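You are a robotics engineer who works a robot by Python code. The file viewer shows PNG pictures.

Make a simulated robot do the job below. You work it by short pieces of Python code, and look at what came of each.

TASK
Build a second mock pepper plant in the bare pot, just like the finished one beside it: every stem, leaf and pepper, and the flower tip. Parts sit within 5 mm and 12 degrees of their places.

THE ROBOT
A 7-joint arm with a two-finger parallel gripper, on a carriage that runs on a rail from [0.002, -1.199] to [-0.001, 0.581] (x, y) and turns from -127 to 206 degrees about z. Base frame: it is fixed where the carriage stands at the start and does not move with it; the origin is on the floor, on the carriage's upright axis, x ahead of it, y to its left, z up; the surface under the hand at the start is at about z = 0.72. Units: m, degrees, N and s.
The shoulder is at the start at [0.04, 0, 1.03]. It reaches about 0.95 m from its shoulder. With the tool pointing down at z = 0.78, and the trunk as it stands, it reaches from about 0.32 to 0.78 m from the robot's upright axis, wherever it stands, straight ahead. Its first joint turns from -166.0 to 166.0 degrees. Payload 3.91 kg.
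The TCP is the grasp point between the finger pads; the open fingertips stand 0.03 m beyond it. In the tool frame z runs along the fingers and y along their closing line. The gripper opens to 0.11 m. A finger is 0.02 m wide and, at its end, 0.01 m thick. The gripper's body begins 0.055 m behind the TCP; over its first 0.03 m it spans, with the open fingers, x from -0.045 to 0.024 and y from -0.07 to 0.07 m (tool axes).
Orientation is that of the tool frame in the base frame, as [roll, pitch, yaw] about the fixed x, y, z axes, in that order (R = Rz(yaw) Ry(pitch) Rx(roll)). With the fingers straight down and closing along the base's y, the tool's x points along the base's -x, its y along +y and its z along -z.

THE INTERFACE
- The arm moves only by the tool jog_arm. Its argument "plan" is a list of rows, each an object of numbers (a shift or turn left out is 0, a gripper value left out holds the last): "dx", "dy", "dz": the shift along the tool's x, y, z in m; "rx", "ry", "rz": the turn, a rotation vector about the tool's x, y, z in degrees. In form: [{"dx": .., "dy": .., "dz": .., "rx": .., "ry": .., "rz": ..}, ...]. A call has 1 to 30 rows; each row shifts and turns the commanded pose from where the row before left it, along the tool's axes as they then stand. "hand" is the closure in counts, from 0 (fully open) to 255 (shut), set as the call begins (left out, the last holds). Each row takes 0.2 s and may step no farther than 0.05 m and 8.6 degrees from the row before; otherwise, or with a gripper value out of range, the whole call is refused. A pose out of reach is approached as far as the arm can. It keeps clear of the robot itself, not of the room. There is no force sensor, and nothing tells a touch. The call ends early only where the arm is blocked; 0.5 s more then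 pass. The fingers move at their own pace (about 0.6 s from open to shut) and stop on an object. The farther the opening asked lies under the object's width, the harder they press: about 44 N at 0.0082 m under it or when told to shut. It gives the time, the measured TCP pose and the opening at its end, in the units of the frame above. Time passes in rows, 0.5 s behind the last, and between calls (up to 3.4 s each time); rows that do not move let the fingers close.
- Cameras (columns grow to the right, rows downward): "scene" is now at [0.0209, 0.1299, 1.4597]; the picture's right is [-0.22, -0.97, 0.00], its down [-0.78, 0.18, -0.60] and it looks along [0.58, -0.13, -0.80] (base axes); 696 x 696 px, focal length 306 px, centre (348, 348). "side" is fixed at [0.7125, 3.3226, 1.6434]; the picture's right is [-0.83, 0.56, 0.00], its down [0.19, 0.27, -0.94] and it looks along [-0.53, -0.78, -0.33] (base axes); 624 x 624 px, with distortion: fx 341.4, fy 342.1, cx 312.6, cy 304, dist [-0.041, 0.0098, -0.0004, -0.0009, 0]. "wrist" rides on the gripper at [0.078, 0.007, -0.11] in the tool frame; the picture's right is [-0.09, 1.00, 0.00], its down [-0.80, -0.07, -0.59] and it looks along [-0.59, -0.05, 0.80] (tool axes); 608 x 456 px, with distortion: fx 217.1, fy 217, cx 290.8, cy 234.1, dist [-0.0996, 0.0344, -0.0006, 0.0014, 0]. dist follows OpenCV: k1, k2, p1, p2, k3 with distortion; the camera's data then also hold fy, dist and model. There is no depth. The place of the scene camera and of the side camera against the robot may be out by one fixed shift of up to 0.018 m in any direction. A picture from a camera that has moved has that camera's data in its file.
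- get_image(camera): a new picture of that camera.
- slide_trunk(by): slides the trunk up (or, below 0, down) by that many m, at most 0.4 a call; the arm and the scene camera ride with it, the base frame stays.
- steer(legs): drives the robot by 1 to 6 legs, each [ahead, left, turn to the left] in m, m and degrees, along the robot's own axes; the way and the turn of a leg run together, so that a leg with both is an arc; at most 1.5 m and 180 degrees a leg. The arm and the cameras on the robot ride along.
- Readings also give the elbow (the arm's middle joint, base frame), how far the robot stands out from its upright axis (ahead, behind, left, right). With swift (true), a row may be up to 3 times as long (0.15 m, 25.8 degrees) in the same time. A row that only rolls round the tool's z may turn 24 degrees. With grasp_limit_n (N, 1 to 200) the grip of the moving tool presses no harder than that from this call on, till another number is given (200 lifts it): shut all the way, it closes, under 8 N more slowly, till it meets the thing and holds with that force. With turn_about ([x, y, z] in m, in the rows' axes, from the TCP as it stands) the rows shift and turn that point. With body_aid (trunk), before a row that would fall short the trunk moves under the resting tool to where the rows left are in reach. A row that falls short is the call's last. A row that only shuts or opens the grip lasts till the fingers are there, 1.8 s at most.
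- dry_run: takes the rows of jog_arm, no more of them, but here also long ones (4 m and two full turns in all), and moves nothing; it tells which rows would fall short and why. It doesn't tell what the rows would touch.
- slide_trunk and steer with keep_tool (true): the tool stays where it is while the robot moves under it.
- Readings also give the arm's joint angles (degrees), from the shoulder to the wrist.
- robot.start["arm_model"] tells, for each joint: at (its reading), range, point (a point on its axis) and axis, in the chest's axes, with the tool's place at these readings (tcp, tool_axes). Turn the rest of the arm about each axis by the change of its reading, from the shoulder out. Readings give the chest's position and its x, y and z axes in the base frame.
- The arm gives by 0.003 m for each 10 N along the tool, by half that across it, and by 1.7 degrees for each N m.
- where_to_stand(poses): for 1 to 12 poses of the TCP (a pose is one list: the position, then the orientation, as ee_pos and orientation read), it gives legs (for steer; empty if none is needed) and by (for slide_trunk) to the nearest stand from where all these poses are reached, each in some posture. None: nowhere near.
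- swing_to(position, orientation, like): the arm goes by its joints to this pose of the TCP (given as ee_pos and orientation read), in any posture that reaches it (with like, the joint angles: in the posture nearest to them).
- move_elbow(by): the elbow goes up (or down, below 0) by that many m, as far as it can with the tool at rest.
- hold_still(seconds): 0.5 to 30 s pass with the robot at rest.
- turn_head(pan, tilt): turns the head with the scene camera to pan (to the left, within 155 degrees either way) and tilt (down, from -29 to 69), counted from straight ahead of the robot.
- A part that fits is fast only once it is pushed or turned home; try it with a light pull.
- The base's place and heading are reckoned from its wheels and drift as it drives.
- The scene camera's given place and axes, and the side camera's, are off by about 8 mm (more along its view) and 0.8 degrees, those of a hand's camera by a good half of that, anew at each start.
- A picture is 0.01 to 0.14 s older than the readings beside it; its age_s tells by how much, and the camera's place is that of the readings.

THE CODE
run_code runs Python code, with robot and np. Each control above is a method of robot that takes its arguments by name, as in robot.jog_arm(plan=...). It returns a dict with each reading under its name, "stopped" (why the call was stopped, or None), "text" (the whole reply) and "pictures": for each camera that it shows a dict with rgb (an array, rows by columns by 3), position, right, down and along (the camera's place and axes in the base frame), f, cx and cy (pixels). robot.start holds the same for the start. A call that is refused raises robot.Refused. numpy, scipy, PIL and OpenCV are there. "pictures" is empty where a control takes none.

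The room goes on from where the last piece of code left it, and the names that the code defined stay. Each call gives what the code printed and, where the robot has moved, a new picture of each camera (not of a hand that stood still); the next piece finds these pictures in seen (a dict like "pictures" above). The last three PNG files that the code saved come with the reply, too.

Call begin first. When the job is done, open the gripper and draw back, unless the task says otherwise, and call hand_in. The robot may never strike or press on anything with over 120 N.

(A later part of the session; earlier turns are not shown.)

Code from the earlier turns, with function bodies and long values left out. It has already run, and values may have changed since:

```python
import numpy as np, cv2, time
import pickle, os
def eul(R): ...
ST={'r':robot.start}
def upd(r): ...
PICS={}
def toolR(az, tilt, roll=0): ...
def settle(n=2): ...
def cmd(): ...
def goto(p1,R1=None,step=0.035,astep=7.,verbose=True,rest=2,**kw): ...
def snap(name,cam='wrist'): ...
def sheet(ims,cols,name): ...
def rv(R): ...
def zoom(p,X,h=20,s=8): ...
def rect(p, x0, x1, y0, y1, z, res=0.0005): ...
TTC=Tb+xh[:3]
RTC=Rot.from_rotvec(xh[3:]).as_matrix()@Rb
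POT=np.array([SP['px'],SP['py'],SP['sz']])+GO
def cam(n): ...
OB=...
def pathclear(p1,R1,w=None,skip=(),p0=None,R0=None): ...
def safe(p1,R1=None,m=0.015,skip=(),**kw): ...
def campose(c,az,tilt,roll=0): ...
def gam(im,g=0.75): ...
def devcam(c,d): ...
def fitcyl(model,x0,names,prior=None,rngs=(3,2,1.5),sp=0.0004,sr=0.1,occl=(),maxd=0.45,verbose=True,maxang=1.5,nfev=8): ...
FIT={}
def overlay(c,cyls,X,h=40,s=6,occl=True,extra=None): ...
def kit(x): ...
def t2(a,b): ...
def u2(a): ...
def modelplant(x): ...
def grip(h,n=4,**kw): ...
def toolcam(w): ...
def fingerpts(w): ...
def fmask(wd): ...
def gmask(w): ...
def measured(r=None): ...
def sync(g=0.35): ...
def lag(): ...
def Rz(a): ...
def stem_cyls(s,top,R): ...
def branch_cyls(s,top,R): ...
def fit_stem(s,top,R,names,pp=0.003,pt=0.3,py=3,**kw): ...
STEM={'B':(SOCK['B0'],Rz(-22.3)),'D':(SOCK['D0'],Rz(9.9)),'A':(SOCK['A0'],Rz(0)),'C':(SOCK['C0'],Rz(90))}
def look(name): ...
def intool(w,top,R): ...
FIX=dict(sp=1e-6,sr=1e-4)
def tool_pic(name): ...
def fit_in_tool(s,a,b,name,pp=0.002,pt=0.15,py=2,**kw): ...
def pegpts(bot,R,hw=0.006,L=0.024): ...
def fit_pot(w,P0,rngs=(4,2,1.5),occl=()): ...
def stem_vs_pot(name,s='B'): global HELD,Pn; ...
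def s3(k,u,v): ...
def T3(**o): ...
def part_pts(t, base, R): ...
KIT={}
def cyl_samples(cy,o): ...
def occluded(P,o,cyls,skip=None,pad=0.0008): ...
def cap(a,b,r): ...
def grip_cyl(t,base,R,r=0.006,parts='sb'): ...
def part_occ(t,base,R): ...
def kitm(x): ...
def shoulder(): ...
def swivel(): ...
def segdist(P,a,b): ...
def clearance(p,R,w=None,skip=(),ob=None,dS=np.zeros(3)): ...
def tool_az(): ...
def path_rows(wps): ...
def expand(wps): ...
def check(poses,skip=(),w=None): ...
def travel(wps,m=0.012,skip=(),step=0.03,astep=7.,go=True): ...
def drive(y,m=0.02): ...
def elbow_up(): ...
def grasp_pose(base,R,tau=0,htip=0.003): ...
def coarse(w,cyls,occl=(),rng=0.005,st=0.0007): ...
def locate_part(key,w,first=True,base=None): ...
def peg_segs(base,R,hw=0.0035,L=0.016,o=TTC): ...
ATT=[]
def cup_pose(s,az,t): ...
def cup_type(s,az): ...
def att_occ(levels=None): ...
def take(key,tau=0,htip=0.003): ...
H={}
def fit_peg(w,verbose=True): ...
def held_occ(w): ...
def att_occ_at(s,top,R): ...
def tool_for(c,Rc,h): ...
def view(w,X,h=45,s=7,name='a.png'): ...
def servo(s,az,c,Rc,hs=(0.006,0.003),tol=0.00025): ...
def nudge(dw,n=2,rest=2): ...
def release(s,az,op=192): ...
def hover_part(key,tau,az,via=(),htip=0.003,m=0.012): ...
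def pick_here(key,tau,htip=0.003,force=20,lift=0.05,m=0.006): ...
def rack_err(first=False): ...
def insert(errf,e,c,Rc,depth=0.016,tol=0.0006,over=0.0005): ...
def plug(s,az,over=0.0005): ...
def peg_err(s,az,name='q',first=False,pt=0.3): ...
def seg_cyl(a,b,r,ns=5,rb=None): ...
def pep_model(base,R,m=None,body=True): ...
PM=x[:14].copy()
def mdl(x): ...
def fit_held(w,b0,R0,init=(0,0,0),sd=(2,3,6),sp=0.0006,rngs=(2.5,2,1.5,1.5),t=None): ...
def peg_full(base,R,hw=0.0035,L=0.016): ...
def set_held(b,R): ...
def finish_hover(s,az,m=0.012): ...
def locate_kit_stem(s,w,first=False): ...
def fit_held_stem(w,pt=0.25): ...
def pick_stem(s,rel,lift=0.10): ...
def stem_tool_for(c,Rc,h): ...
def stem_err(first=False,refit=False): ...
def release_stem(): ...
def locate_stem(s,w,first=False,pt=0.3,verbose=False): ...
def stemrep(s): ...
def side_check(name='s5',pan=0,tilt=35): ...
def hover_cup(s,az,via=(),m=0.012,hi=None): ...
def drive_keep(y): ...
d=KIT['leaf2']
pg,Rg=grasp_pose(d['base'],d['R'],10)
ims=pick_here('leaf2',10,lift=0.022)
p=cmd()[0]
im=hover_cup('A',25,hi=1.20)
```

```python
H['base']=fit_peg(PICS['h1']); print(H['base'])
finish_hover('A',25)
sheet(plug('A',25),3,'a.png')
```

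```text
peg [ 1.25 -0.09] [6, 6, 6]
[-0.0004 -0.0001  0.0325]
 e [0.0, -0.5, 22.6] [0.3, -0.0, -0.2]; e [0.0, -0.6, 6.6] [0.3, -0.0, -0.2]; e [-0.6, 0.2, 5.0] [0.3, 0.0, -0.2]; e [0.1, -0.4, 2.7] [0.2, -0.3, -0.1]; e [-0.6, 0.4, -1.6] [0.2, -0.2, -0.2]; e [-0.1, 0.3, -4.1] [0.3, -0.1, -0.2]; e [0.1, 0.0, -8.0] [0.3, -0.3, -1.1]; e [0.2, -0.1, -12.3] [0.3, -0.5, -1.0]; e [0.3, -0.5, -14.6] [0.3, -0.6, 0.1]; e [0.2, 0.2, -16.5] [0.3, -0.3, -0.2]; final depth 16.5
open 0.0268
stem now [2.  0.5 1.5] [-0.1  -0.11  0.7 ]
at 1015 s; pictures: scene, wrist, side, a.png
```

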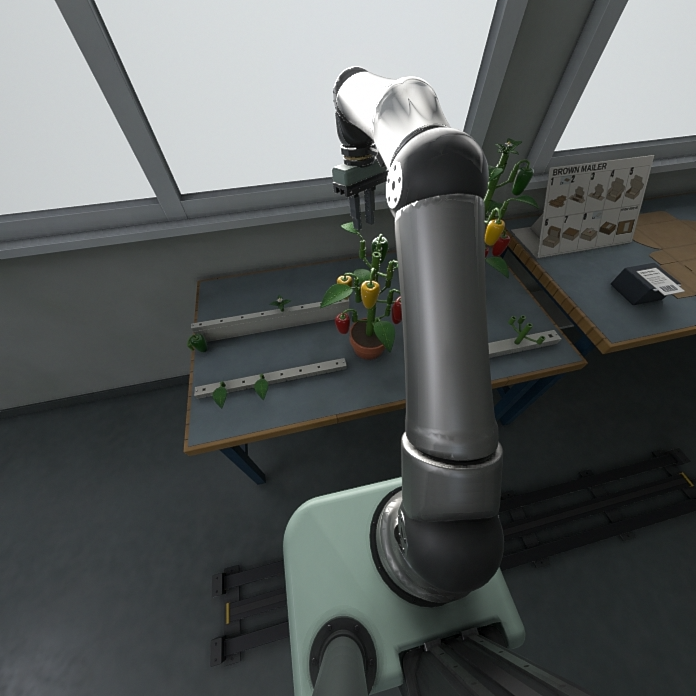

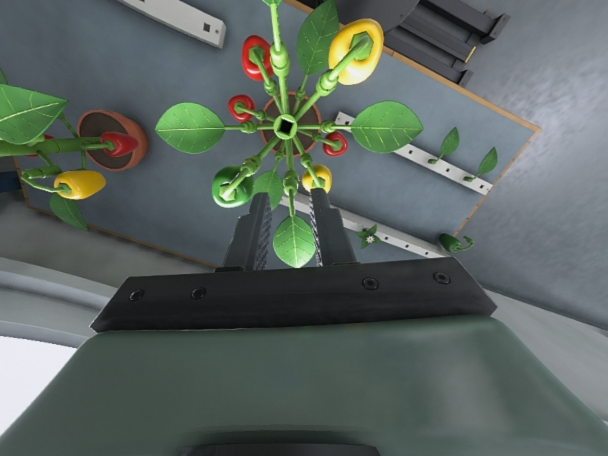

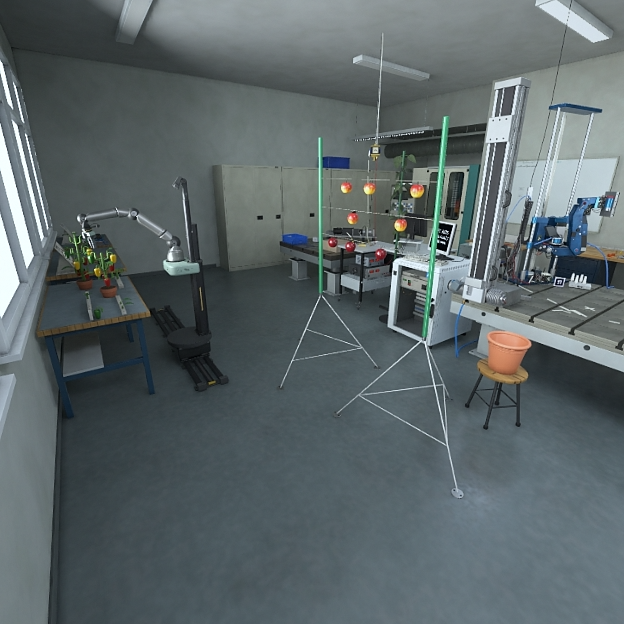

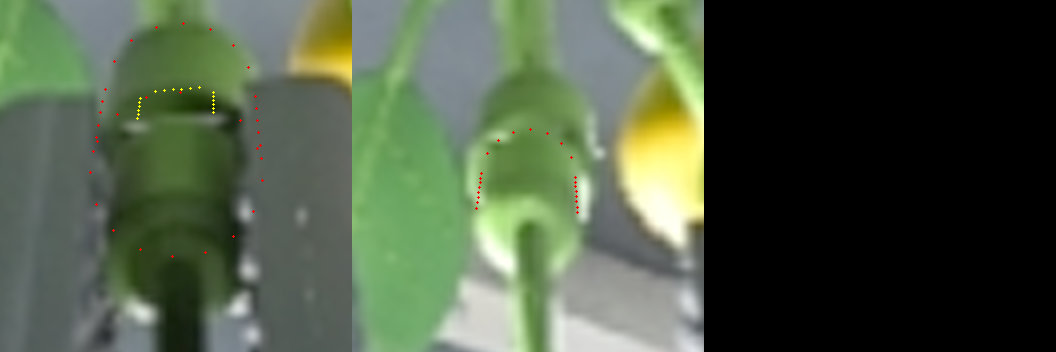

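```python
pickle.dump(dict(STEM=STEM,KIT=KIT,ATT=ATT,POT=POT,TTC=TTC,RTC=RTC,PM=PM),open('state.pkl','wb'))
travel([([0.63,0.08,1.23],25,-5),([0.36,0.12,1.25],0,0)]); grip(0); elbow_up(); drive(-0.30)
MT=np.array([0.7716,-0.3162,0.7942+0.39])
for i,(c_,az,ti) in enumerate([([0.655,-0.316,1.37],0,33),([0.67,-0.39,1.38],25,28)]):
    p,R=campose(c_,az,ti)
    if i==0: safe([0.52,-0.31,1.36],toolR(0,25),verbose=False)
    try: safe(p,R,m=0.02,rest=3); sync(); snap(f'f{i}')
    except RuntimeError as e: print(e)
F=MT+[0,0,0.046]; KF=KIT['pep3']['base']+[0,0,0.046]
ims=[gam(rect(cam(n),X[0]-0.045,X[0]+0.045,X[1]-0.045,X[1]+0.045,X[2],0.00025)[:360,:360]) for n,X in (('f0',F),('f1',F),('l4',KF),('l6',KF)) if n in PICS]
sheet(ims,4,'a.png')
```

```text
clear (0.0457, 'A25', 'fing-') q [14.0, -11.4, 9.5, 117.5, 1.6, 73.7, -6.1] pos [0.3586, 0.1192, 1.2486]
swivel 3 [14.0, -11.3, 9.5, 117.5, 1.6, 73.7, -6.1]
base [-0.0015, -0.2945, -1.0] (0.1611, 'A205', 'fing+')
t 1028.8 pos [0.7736, -0.3235, 1.3224] ori [180.0, 33.0, -179.8] w 0.11 q [5.6, 39.4, 9.8, 43.5, -6.2, 64.5, -0.1] base [-0.0014, -0.2945, -1.0] chestz 1.139 stopped None
t 1030.4 pos [0.7749, -0.3457, 1.3219] ori [-179.7, 28.4, -157.2] w 0.11 q [8.1, 56.9, 17.8, 8.6, -3.2, 89.5, -26.1] base [-0.0014, -0.2945, -1.0] chestz 1.1404 stopped None
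at 1030 s; pictures: scene, wrist, side, a.png
```

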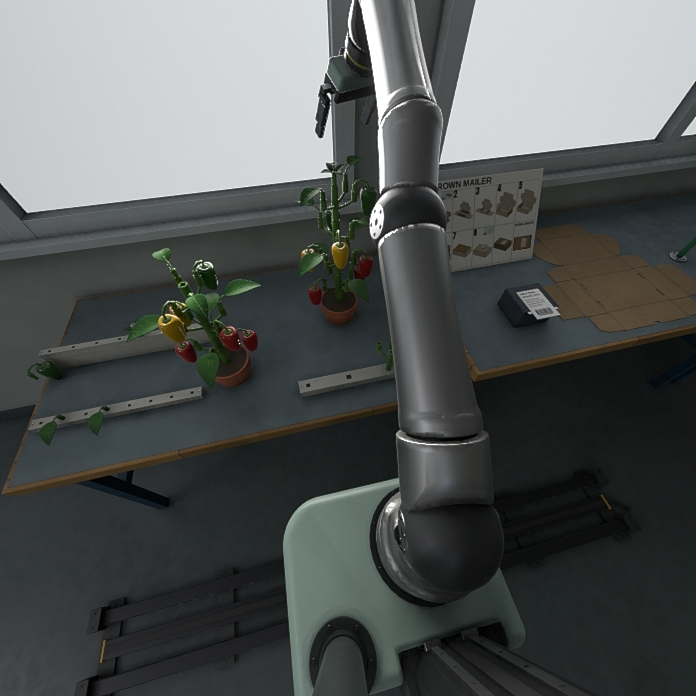

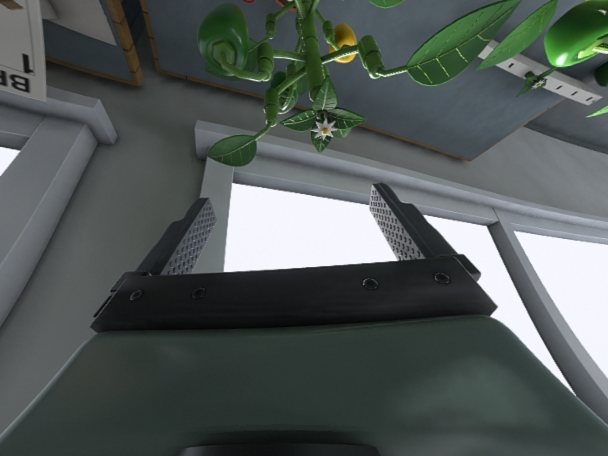

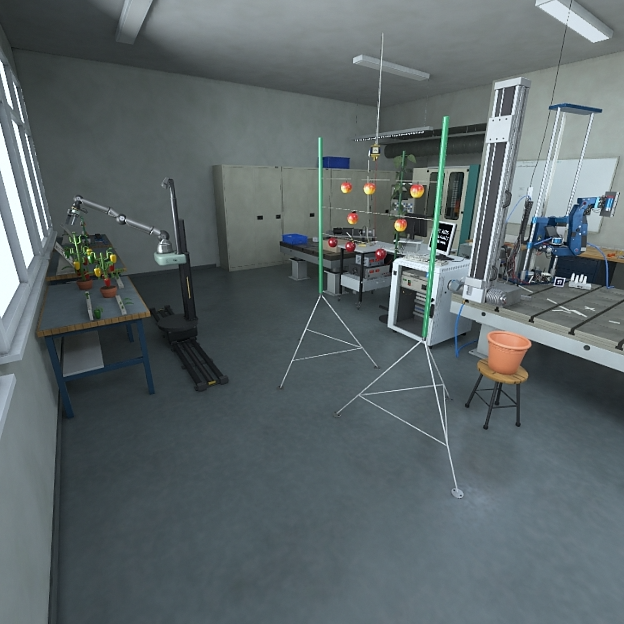

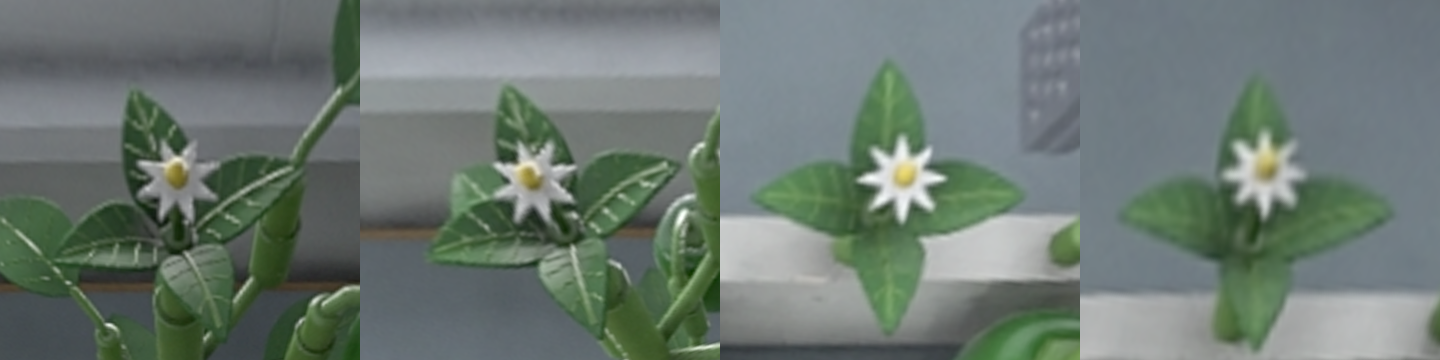

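```python
import inspect
sync(1.0)
print(cmd())
```

```text
(array([ 0.7745, -0.3466,  1.3219]), array([[-0.811 , -0.3854,  0.4402],
       [-0.3405,  0.9227,  0.1806],
       [-0.4758, -0.0035, -0.8796]]))
at 1030 s; pictures: none, as the robot has not moved
```

```python
print(list(OB.keys()))
print(KIT)
r=safe([0.55,-0.32,1.36],toolR(0,25))
print(r['joint angles'],r['ee_pos'])
```

```text
['model', 'pot', 'table', 'stemC', 'srack', 'stemB', 'lrack', 'prack', 'leaf4', 'leaf6', 'pep3', 'pep7', 'B180', 'B270', 'B0', 'B90', 'stemD', 'D50', 'D225', 'D290', 'D110', 'stemA', 'A335', 'A155', 'A205', 'A25']
{'leaf4': {'t': 'l', 'base': array([0.5487, 0.4114, 0.7421]), 'R': array([[-1.    ,  0.0035,  0.    ],
       [-0.0035, -1.    ,  0.    ],
       [ 0.    ,  0.    ,  1.    ]])}, 'leaf6': {'t': 'l', 'base': array([0.5484, 0.5275, 0.742 ]), 'R': array([[-1.    ,  0.0035,  0.    ],
       [-0.0035, -1.    ,  0.    ],
       [ 0.    ,  0.    ,  1.    ]])}, 'pep3': {'t': 'flower', 'base': array([0.7601, 0.3199, 0.7998]), 'R': array([[-1.    ,  0.0035,  0.    ],
       [-0.0035, -1.    ,  0.    ],
       [ 0.    ,  0.    ,  1.    ]])}, 'pep7': {'t': 'green', 'base': array([0.6842, 0.6145, 0.786 ]), 'R': array([[ 0.9416,  0.3368,  0.    ],
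       [-0.3368,  0.9416,  0.    ],
       [ 0.    ,  0.    ,  1.    ]])}}
t 1032.8 pos [0.549, -0.3196, 1.3597] ori [179.6, 25.0, 179.7] w 0.11 q [16.7, 3.8, 15.7, 87.5, 0.1, 63.8, -2.0] base [-0.0015, -0.2945, -1.0] chestz 1.1403 stopped None
[16.7, 3.8, 15.7, 87.5, 0.1, 63.8, -2.0] [0.549, -0.3196, 1.3597]
at 1033 s; pictures: scene, wrist, side
```

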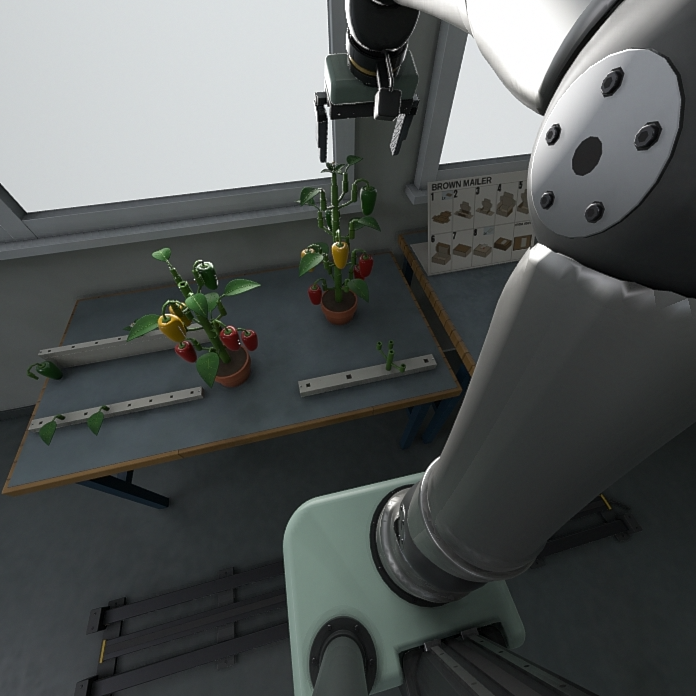

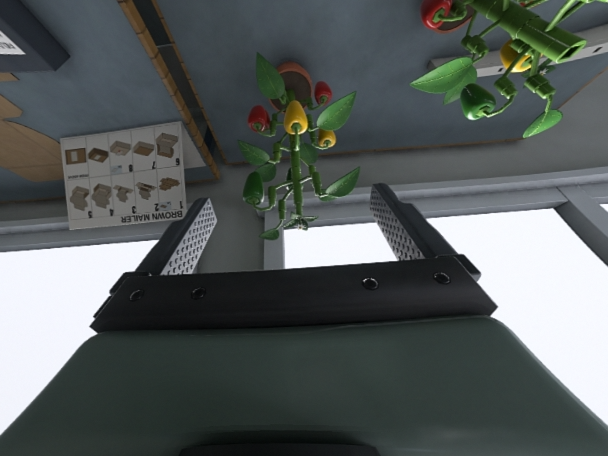

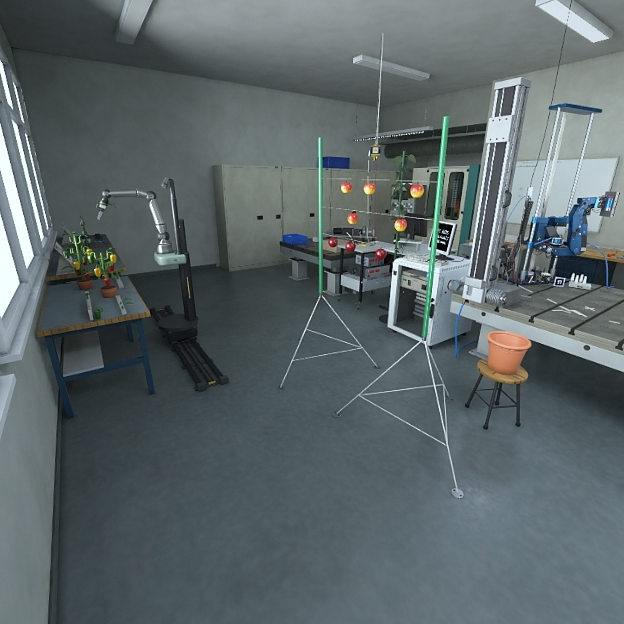

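```python
travel([([0.46,-0.36,1.30],30,5),([0.47,-0.40,1.10],90,0)])
drive_keep(-0.12)
print(ST['r']['joint angles'])
w=pick_stem('C',0)
print(H)
t=toolcam(w)
bot=H['base']-H['R'][:,2]*0.09
im=zoom(t,H['base']-H['R'][:,2]*0.09,50,8) if False else None
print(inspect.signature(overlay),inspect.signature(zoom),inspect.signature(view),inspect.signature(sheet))
```

```text
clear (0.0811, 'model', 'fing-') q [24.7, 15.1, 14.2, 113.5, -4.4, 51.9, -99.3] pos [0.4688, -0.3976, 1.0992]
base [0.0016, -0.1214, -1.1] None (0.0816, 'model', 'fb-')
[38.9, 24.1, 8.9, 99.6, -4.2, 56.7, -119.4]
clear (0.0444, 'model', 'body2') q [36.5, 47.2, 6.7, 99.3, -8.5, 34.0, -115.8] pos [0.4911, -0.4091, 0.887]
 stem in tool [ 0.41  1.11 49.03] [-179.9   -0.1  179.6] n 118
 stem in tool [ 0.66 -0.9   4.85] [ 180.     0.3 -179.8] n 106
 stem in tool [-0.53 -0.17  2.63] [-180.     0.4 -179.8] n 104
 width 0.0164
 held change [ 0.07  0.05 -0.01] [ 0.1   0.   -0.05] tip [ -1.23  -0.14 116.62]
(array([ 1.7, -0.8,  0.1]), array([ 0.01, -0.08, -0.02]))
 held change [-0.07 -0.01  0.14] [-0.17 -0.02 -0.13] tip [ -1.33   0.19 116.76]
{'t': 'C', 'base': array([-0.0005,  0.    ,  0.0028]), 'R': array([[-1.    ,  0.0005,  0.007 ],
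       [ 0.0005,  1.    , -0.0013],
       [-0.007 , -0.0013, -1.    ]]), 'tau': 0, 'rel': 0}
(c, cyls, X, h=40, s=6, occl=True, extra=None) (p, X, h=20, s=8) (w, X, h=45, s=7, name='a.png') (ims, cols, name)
at 1059 s; pictures: scene, wrist, side
```

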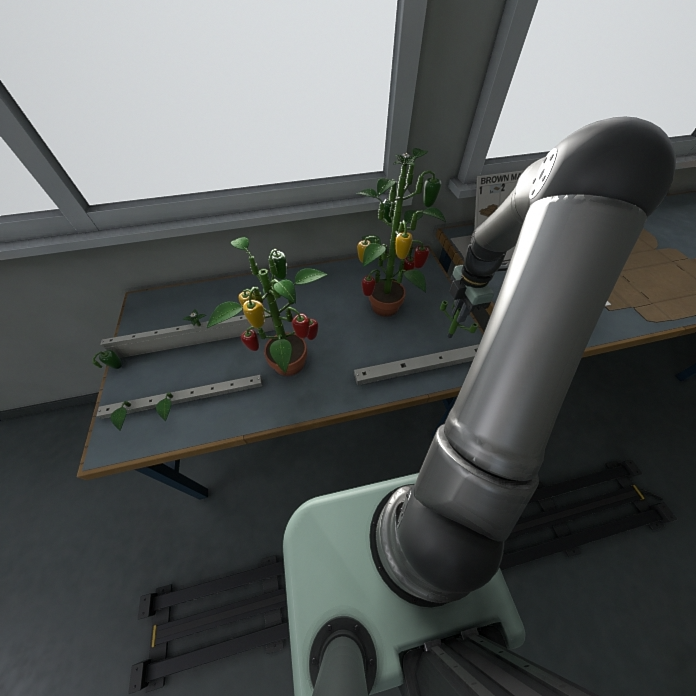

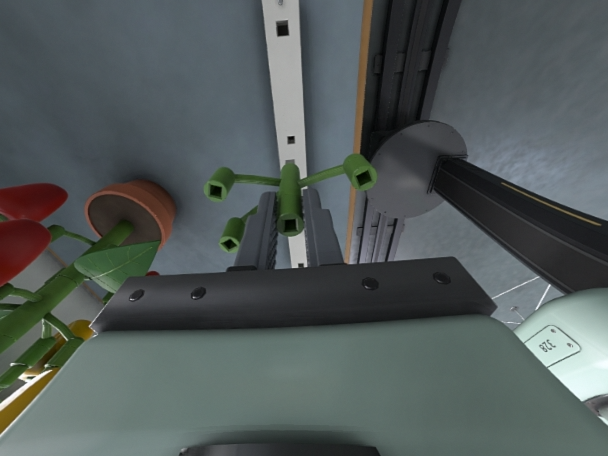

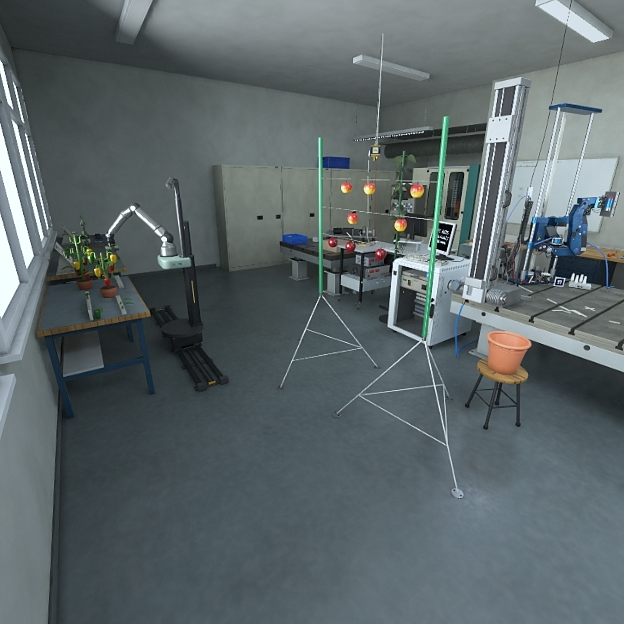

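```python
travel([([0.45,-0.36,1.10],80,0),([0.44,-0.20,1.20],30,0)],step=0.02,astep=5)
w=look('b5'); H['base'],H['R']=fit_held_stem(w)
t=toolcam(w); bot=H['base']-H['R'][:,2]*0.09
im=gam(overlay(t,[],bot-H['R'][:,2]*0.012,14,16,extra=pegpts(bot,H['R'])))
im2=gam(overlay(t,stem_cyls('C',H['base'],H['R']),H['base']-H['R'][:,2]*0.04,90,4))
im3=gam(overlay(t,[],bot-H['R'][:,2]*0.012,14,16))
sheet([im,im3,im2],3,'a.png')
```

```text
clear (0.0484, 'model', 'body2') q [18.9, 3.8, 9.3, 110.2, -0.7, 66.1, -40.5] pos [0.4387, -0.2006, 1.1998]
 held change [-0.41 -0.04  0.12] [0.08 0.27 0.17] tip [ -1.2   -0.01 116.87]
at 1064 s; pictures: scene, wrist, side
```

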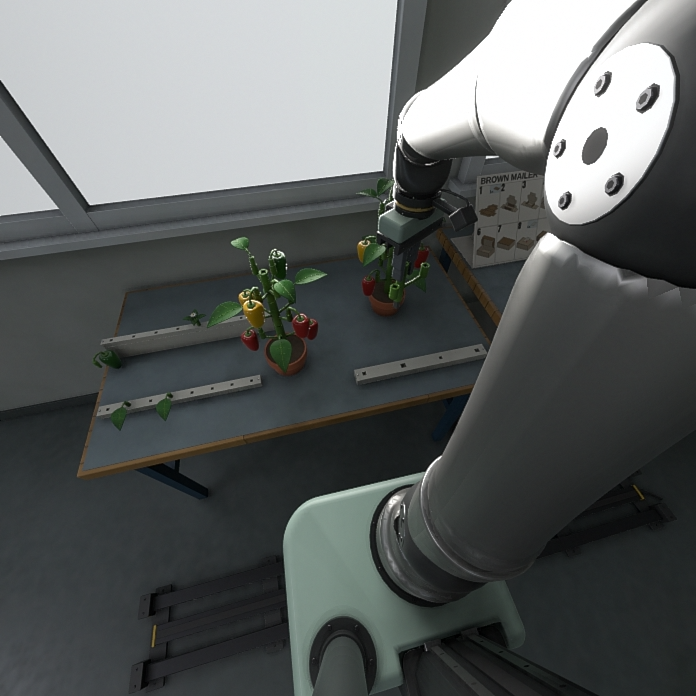

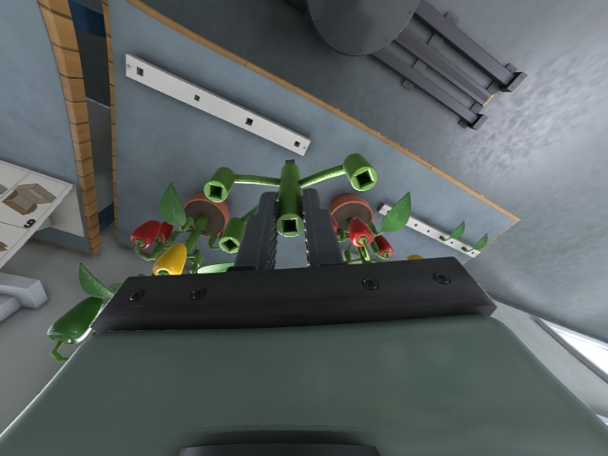

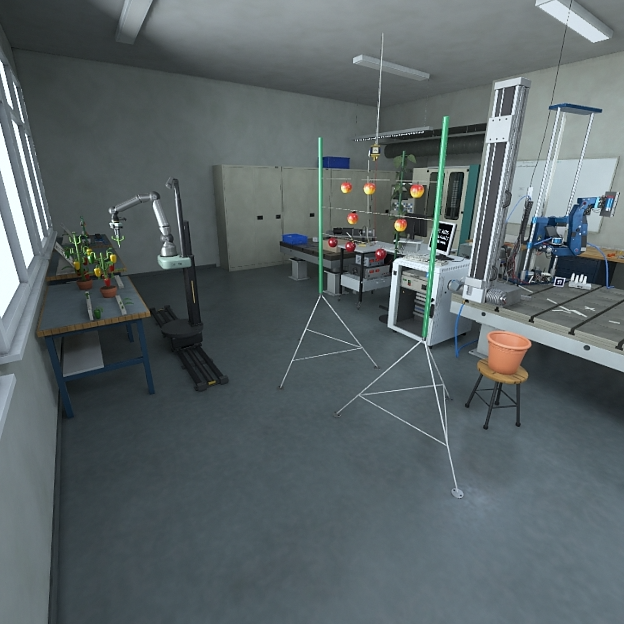

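```python
import os; print(os.getcwd())
sheet([im,im3,im2],3,'b.png')
```

```text
/workdir/runs/start0
at 1064 s; pictures: none, as the robot has not moved
```

View /workdir/runs/start0/b.png

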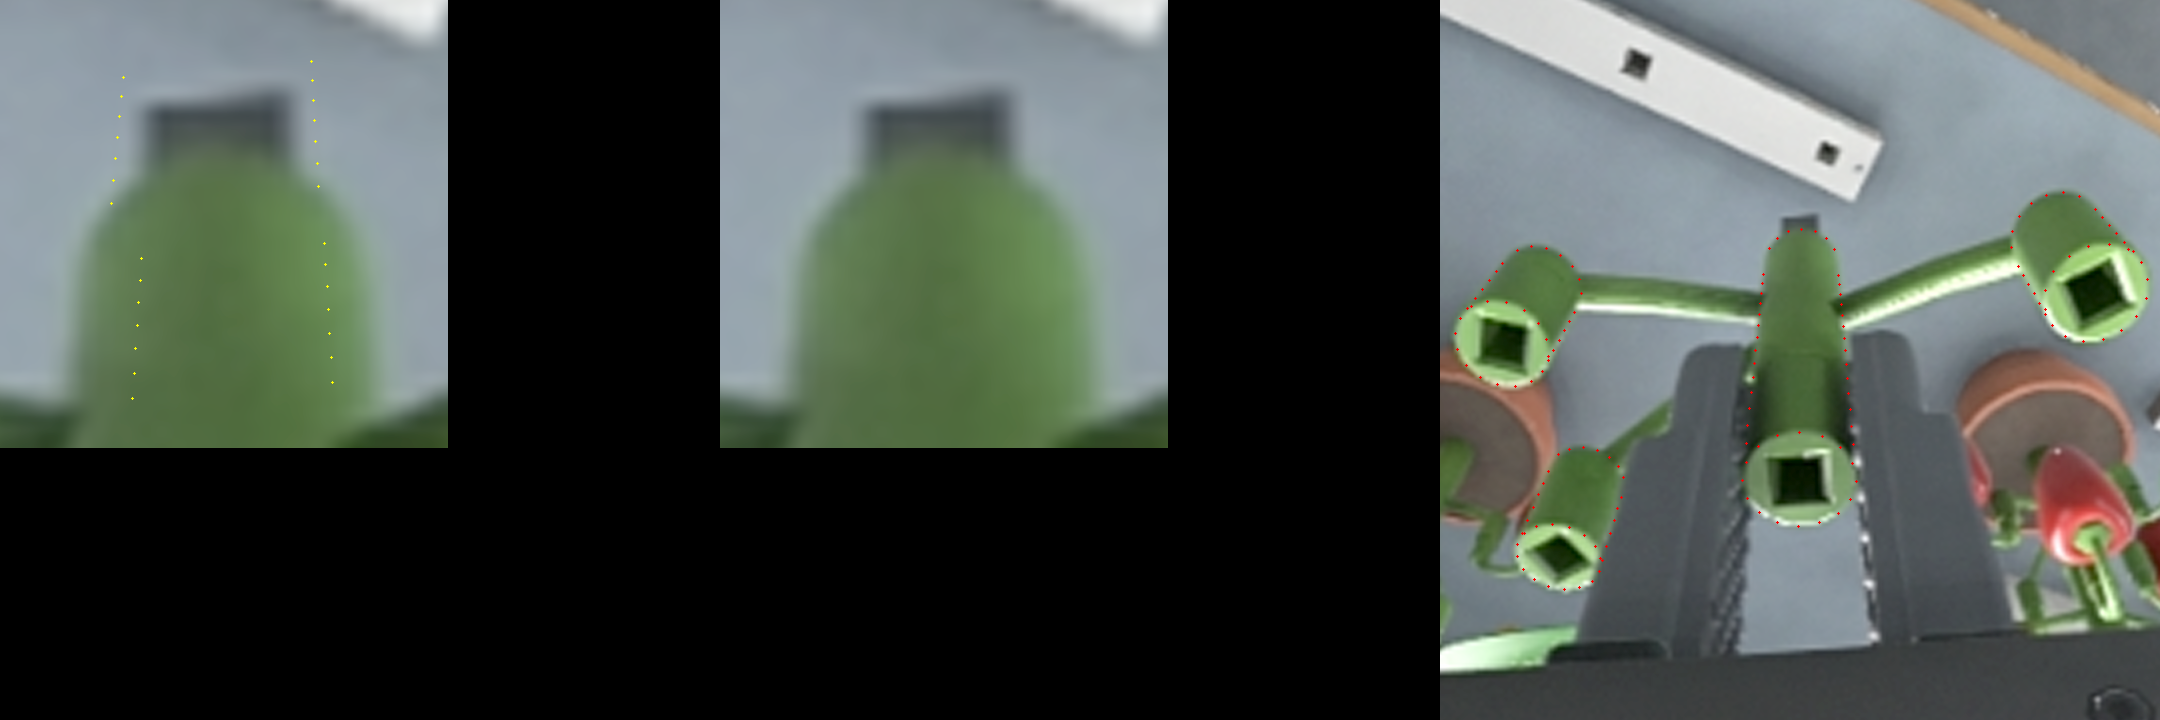

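```python
ims=[gam(overlay(t,[],bot-H['R'][:,2]*0.018,10,22,extra=pegpts(bot,H['R'],hw))) for hw in (0.0045,0.005)]
c,Rc=STEM['A']; p,R=stem_tool_for(c,Rc,0.06); print(p,eul(R))
travel([([0.45,-0.05,1.30],0,0),(np.r_[p[:2],1.30],0,0)],step=0.02,astep=5)
p,R=stem_tool_for(c,Rc,0.03); safe(p,R,m=0.008,step=0.012)
e,c,Rc,w=stem_err(True)
print(STEM['A'][0]-POT,rv(STEM['A'][1]))
ims.append(view(w,c,40,6,None))
sheet(ims,3,'a.png')
```

```text
[0.6038 0.0616 1.2724] [-179.9108   -0.0187 -179.1642]
clear (0.0623, 'A205', 'held') q [-9.1, 33.9, 20.0, 52.5, -10.8, 95.0, 23.9] pos [0.6046, 0.0606, 1.2997]
t 1070.3 pos [0.6034, 0.0609, 1.2434] ori [-179.9, -0.1, -179.5] w 0.0167 q [-8.0, 32.6, 19.6, 63.8, -10.6, 85.4, 24.0] base [0.0016, -0.1214, -1.1] chestz 1.14 stopped None
 e [-3.9, -0.4, 31.5] [-0.2, -0.0, 0.2] 63;[0.0055 0.0003 0.3002] [ 0.0279 -0.0161  0.2954]
at 1070 s; pictures: scene, wrist, side, a.png
```

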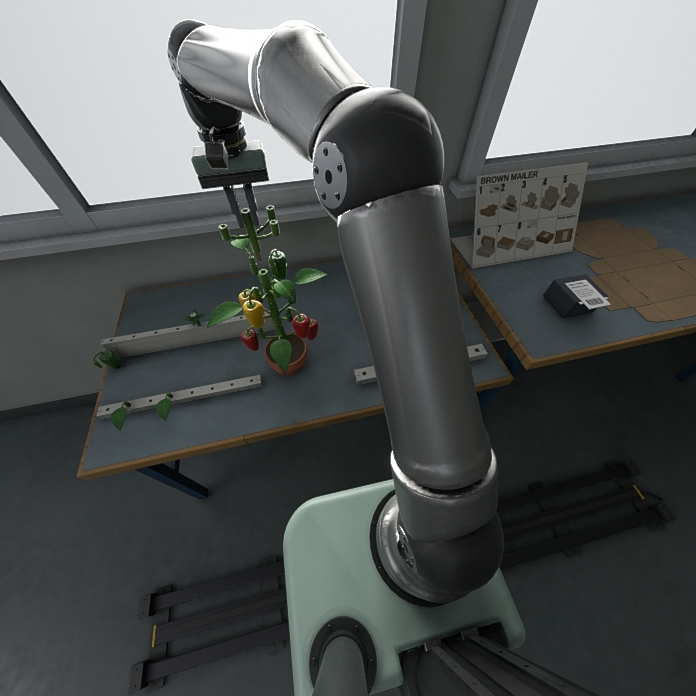

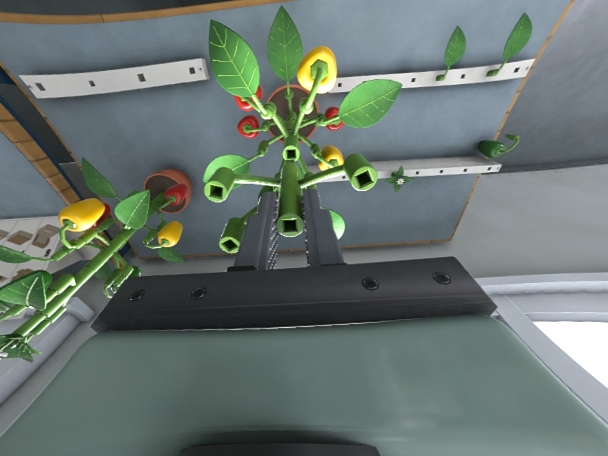

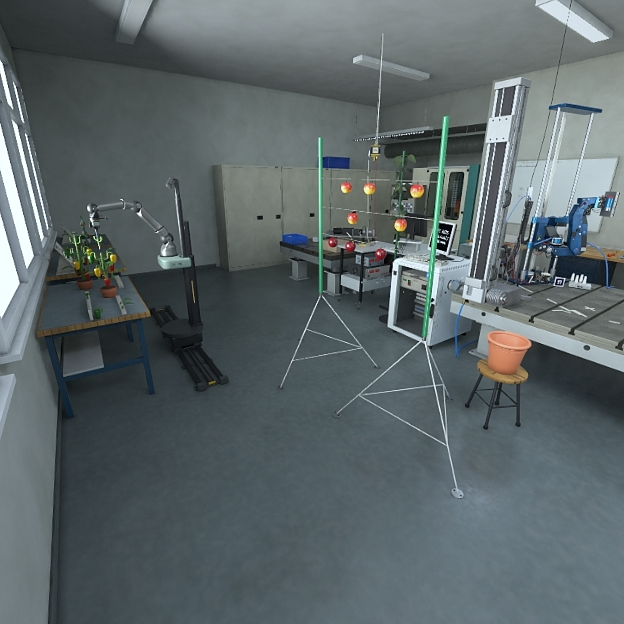

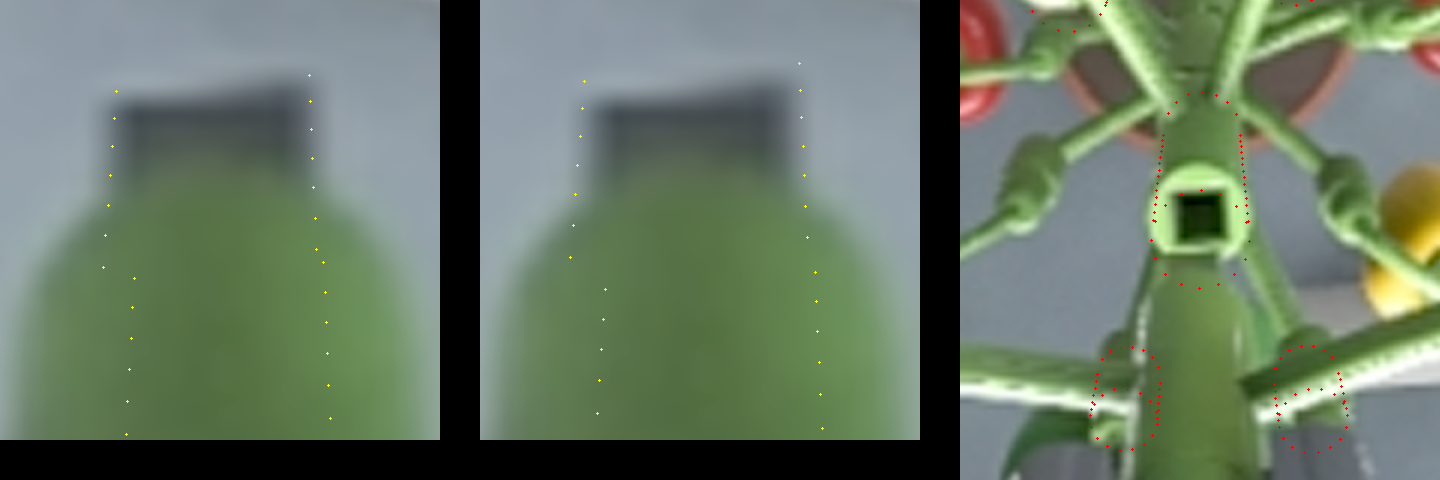

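```python
STEM['A']=(POT+[0.0005,0.0003,0.3003],Rz(0.2))
locate_stem('A',w,False,0.2); c,Rc=STEM['A']; print((c-POT)*1e3,rv(Rc),[len(m[1]) for m in FIT['MM'][0]])
sheet([view(w,c,70,6,None),gam(overlay(cam(w),stem_cyls('A',c,Rc),c,16,24,extra=pegpts(c,Rc,0.0048,0.0)))],2,'a.png')
print(FIX)
```

```text
[  1.0788   0.4542 299.706 ] [-0.052  -0.0427  0.7923] [35, 3, 16, 23, 2]
{'sp': 1e-06, 'sr': 0.0001}
at 1070 s; pictures: a.png
```

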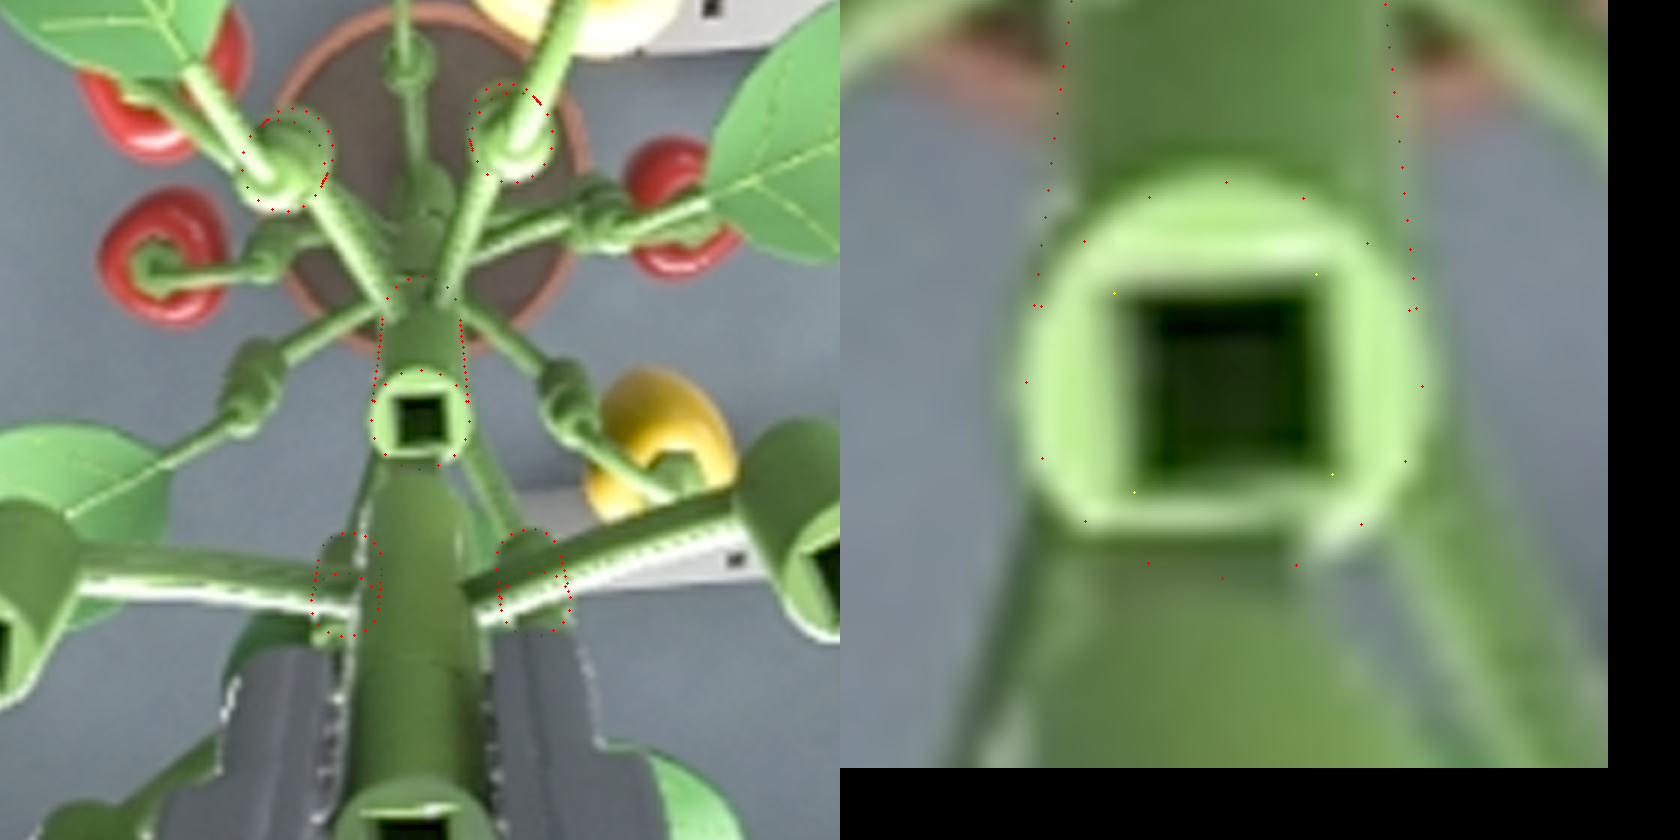

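```python
STEM['A']=(STEM['A'][0],Rz(0.3)); c,Rc=STEM['A']
p,R=stem_tool_for(c,Rc,0.008); goto(p,R,step=0.005,verbose=False)
e,c,Rc,w=stem_err(); print((c-POT)*1e3,rv(Rc),[len(m[1]) for m in FIT['MM'][0]])
def cview(w,c,Rc):
    p,R=w['pose']; bot=p+R@(H['base']-H['R'][:,2]*0.09)
    return gam(overlay(cam(w),stem_cyls('A',c,Rc),c,16,24,extra=pegpts(bot,R@H['R'],0.0045)))
sheet([view(w,c,70,5,None),cview(w,c,Rc)],2,'a.png')
```

```text
e [1.7, 0.1, 9.3] [-0.3, -0.0, -0.5] 74;[  1.0396   0.0797 300.0028] [ 0.0768 -0.0147  0.9296] [35, 1, 15, 21, 2]
at 1072 s; pictures: scene, wrist, side, a.png
```

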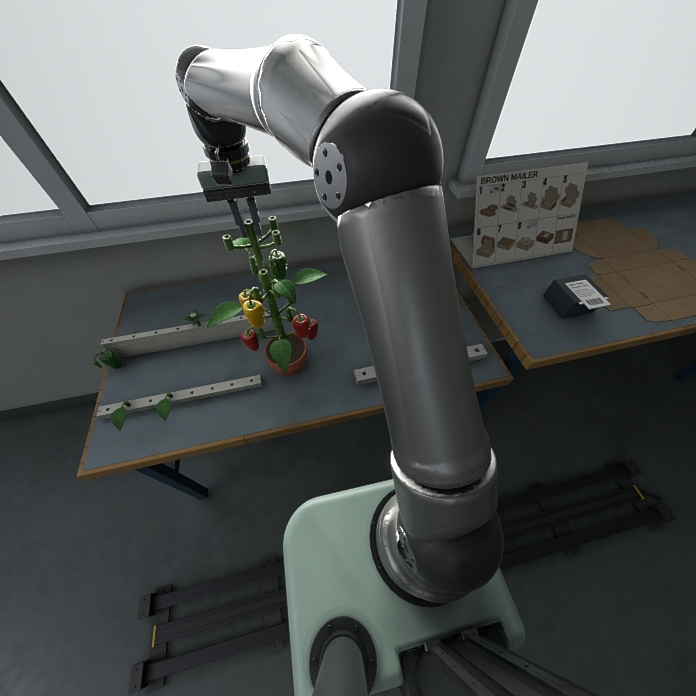

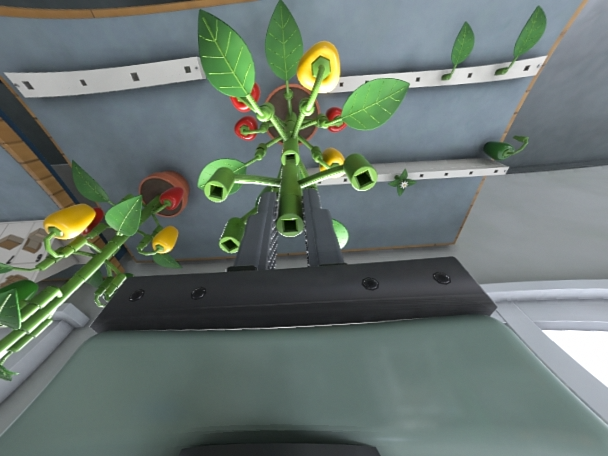

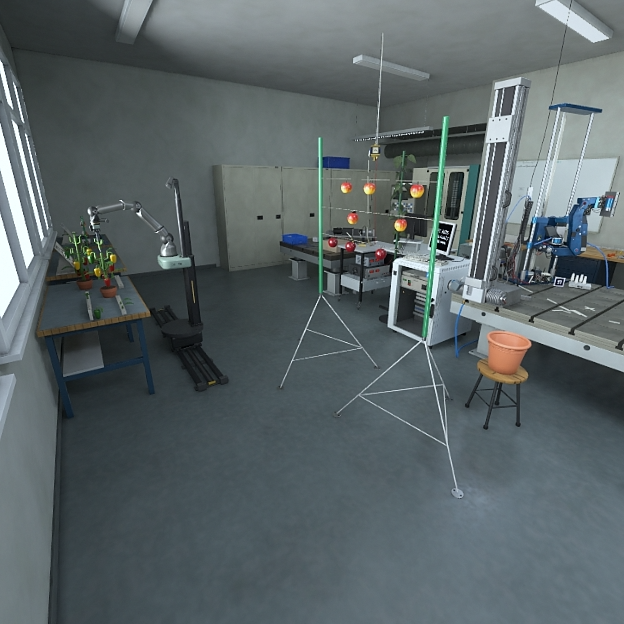

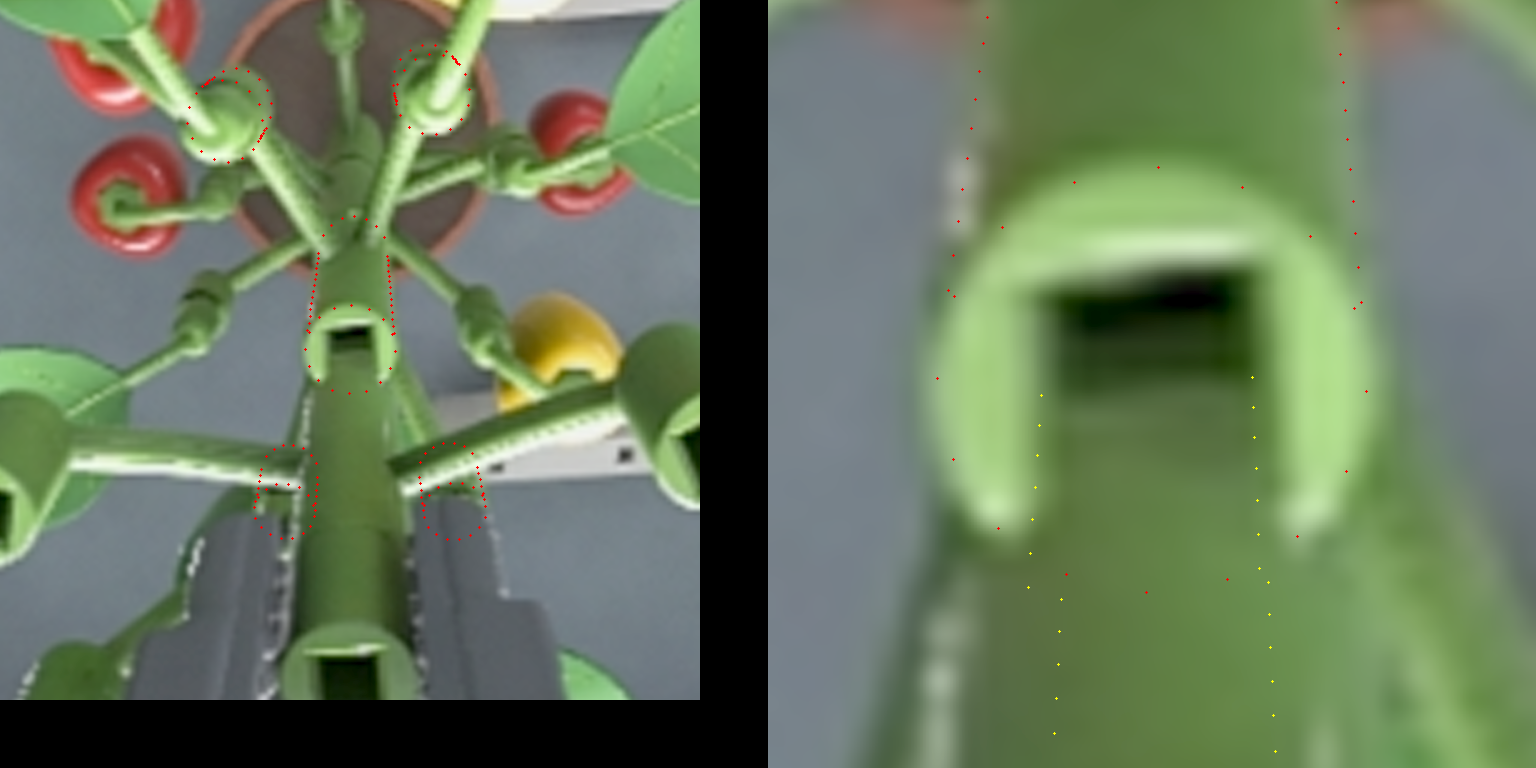

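```python
H['base']=H['base']+[0,0.00015,0]
STEM['A']=(STEM['A'][0],Rz(0.4)); c,Rc=STEM['A']
e,c,Rc,w=insert(stem_err,e,c,Rc,depth=0.024,over=0.002)
print(lag())
sheet([view(w,c,70,5,None),cview(w,c,Rc)],2,'a.png')
```

```text
e [-1.9, 0.6, 7.2] [0.1, -0.0, -0.5] 60; e [-0.0, 0.2, 4.8] [0.1, -0.2, -0.2] 69; e [-0.1, -0.7, 1.9] [0.2, -0.2, -0.4] 70; e [0.4, -0.7, 7.4] [0.1, -0.1, -1.2] 70; e [0.8, -0.1, 5.5] [0.2, -0.2, -0.9] 74; e [-0.8, 0.0, 1.8] [0.2, -0.1, -1.4] 71; e [0.1, 0.6, 7.9] [0.2, -0.1, -0.8] 74; e [1.2, -0.6, 5.2] [0.3, -0.1, -0.4] 74; e [0.2, 0.2, 2.9] [0.2, -0.2, -1.2] 64; e [-0.4, 0.2, -1.4] [0.1, -0.1, -0.8] 73; e [-0.3, 0.0, -4.0] [0.1, -0.1, -1.2] 70; e [-1.8, -0.2, -8.0] [0.3, -0.2, -1.3] 61; e [-2.2, 0.6, -12.3] [0.4, -0.3, -0.0] 64; e [-2.6, 0.9, -17.2] [0.2, -0.1, 0.9] 59; e [-3.3, 0.6, -22.3] [0.3, -0.1, 0.6] 49; e [-2.7, 0.7, -23.6] [0.2, -0.1, 0.9] 54; e [-2.8, 0.7, -24.1] [0.2, -0.2, 0.7] 54; final depth 24.1
(array([0. , 0.1, 0.1]), array([ 0.02, -0.  , -0.02]))
at 1087 s; pictures: scene, wrist, side, a.png
```

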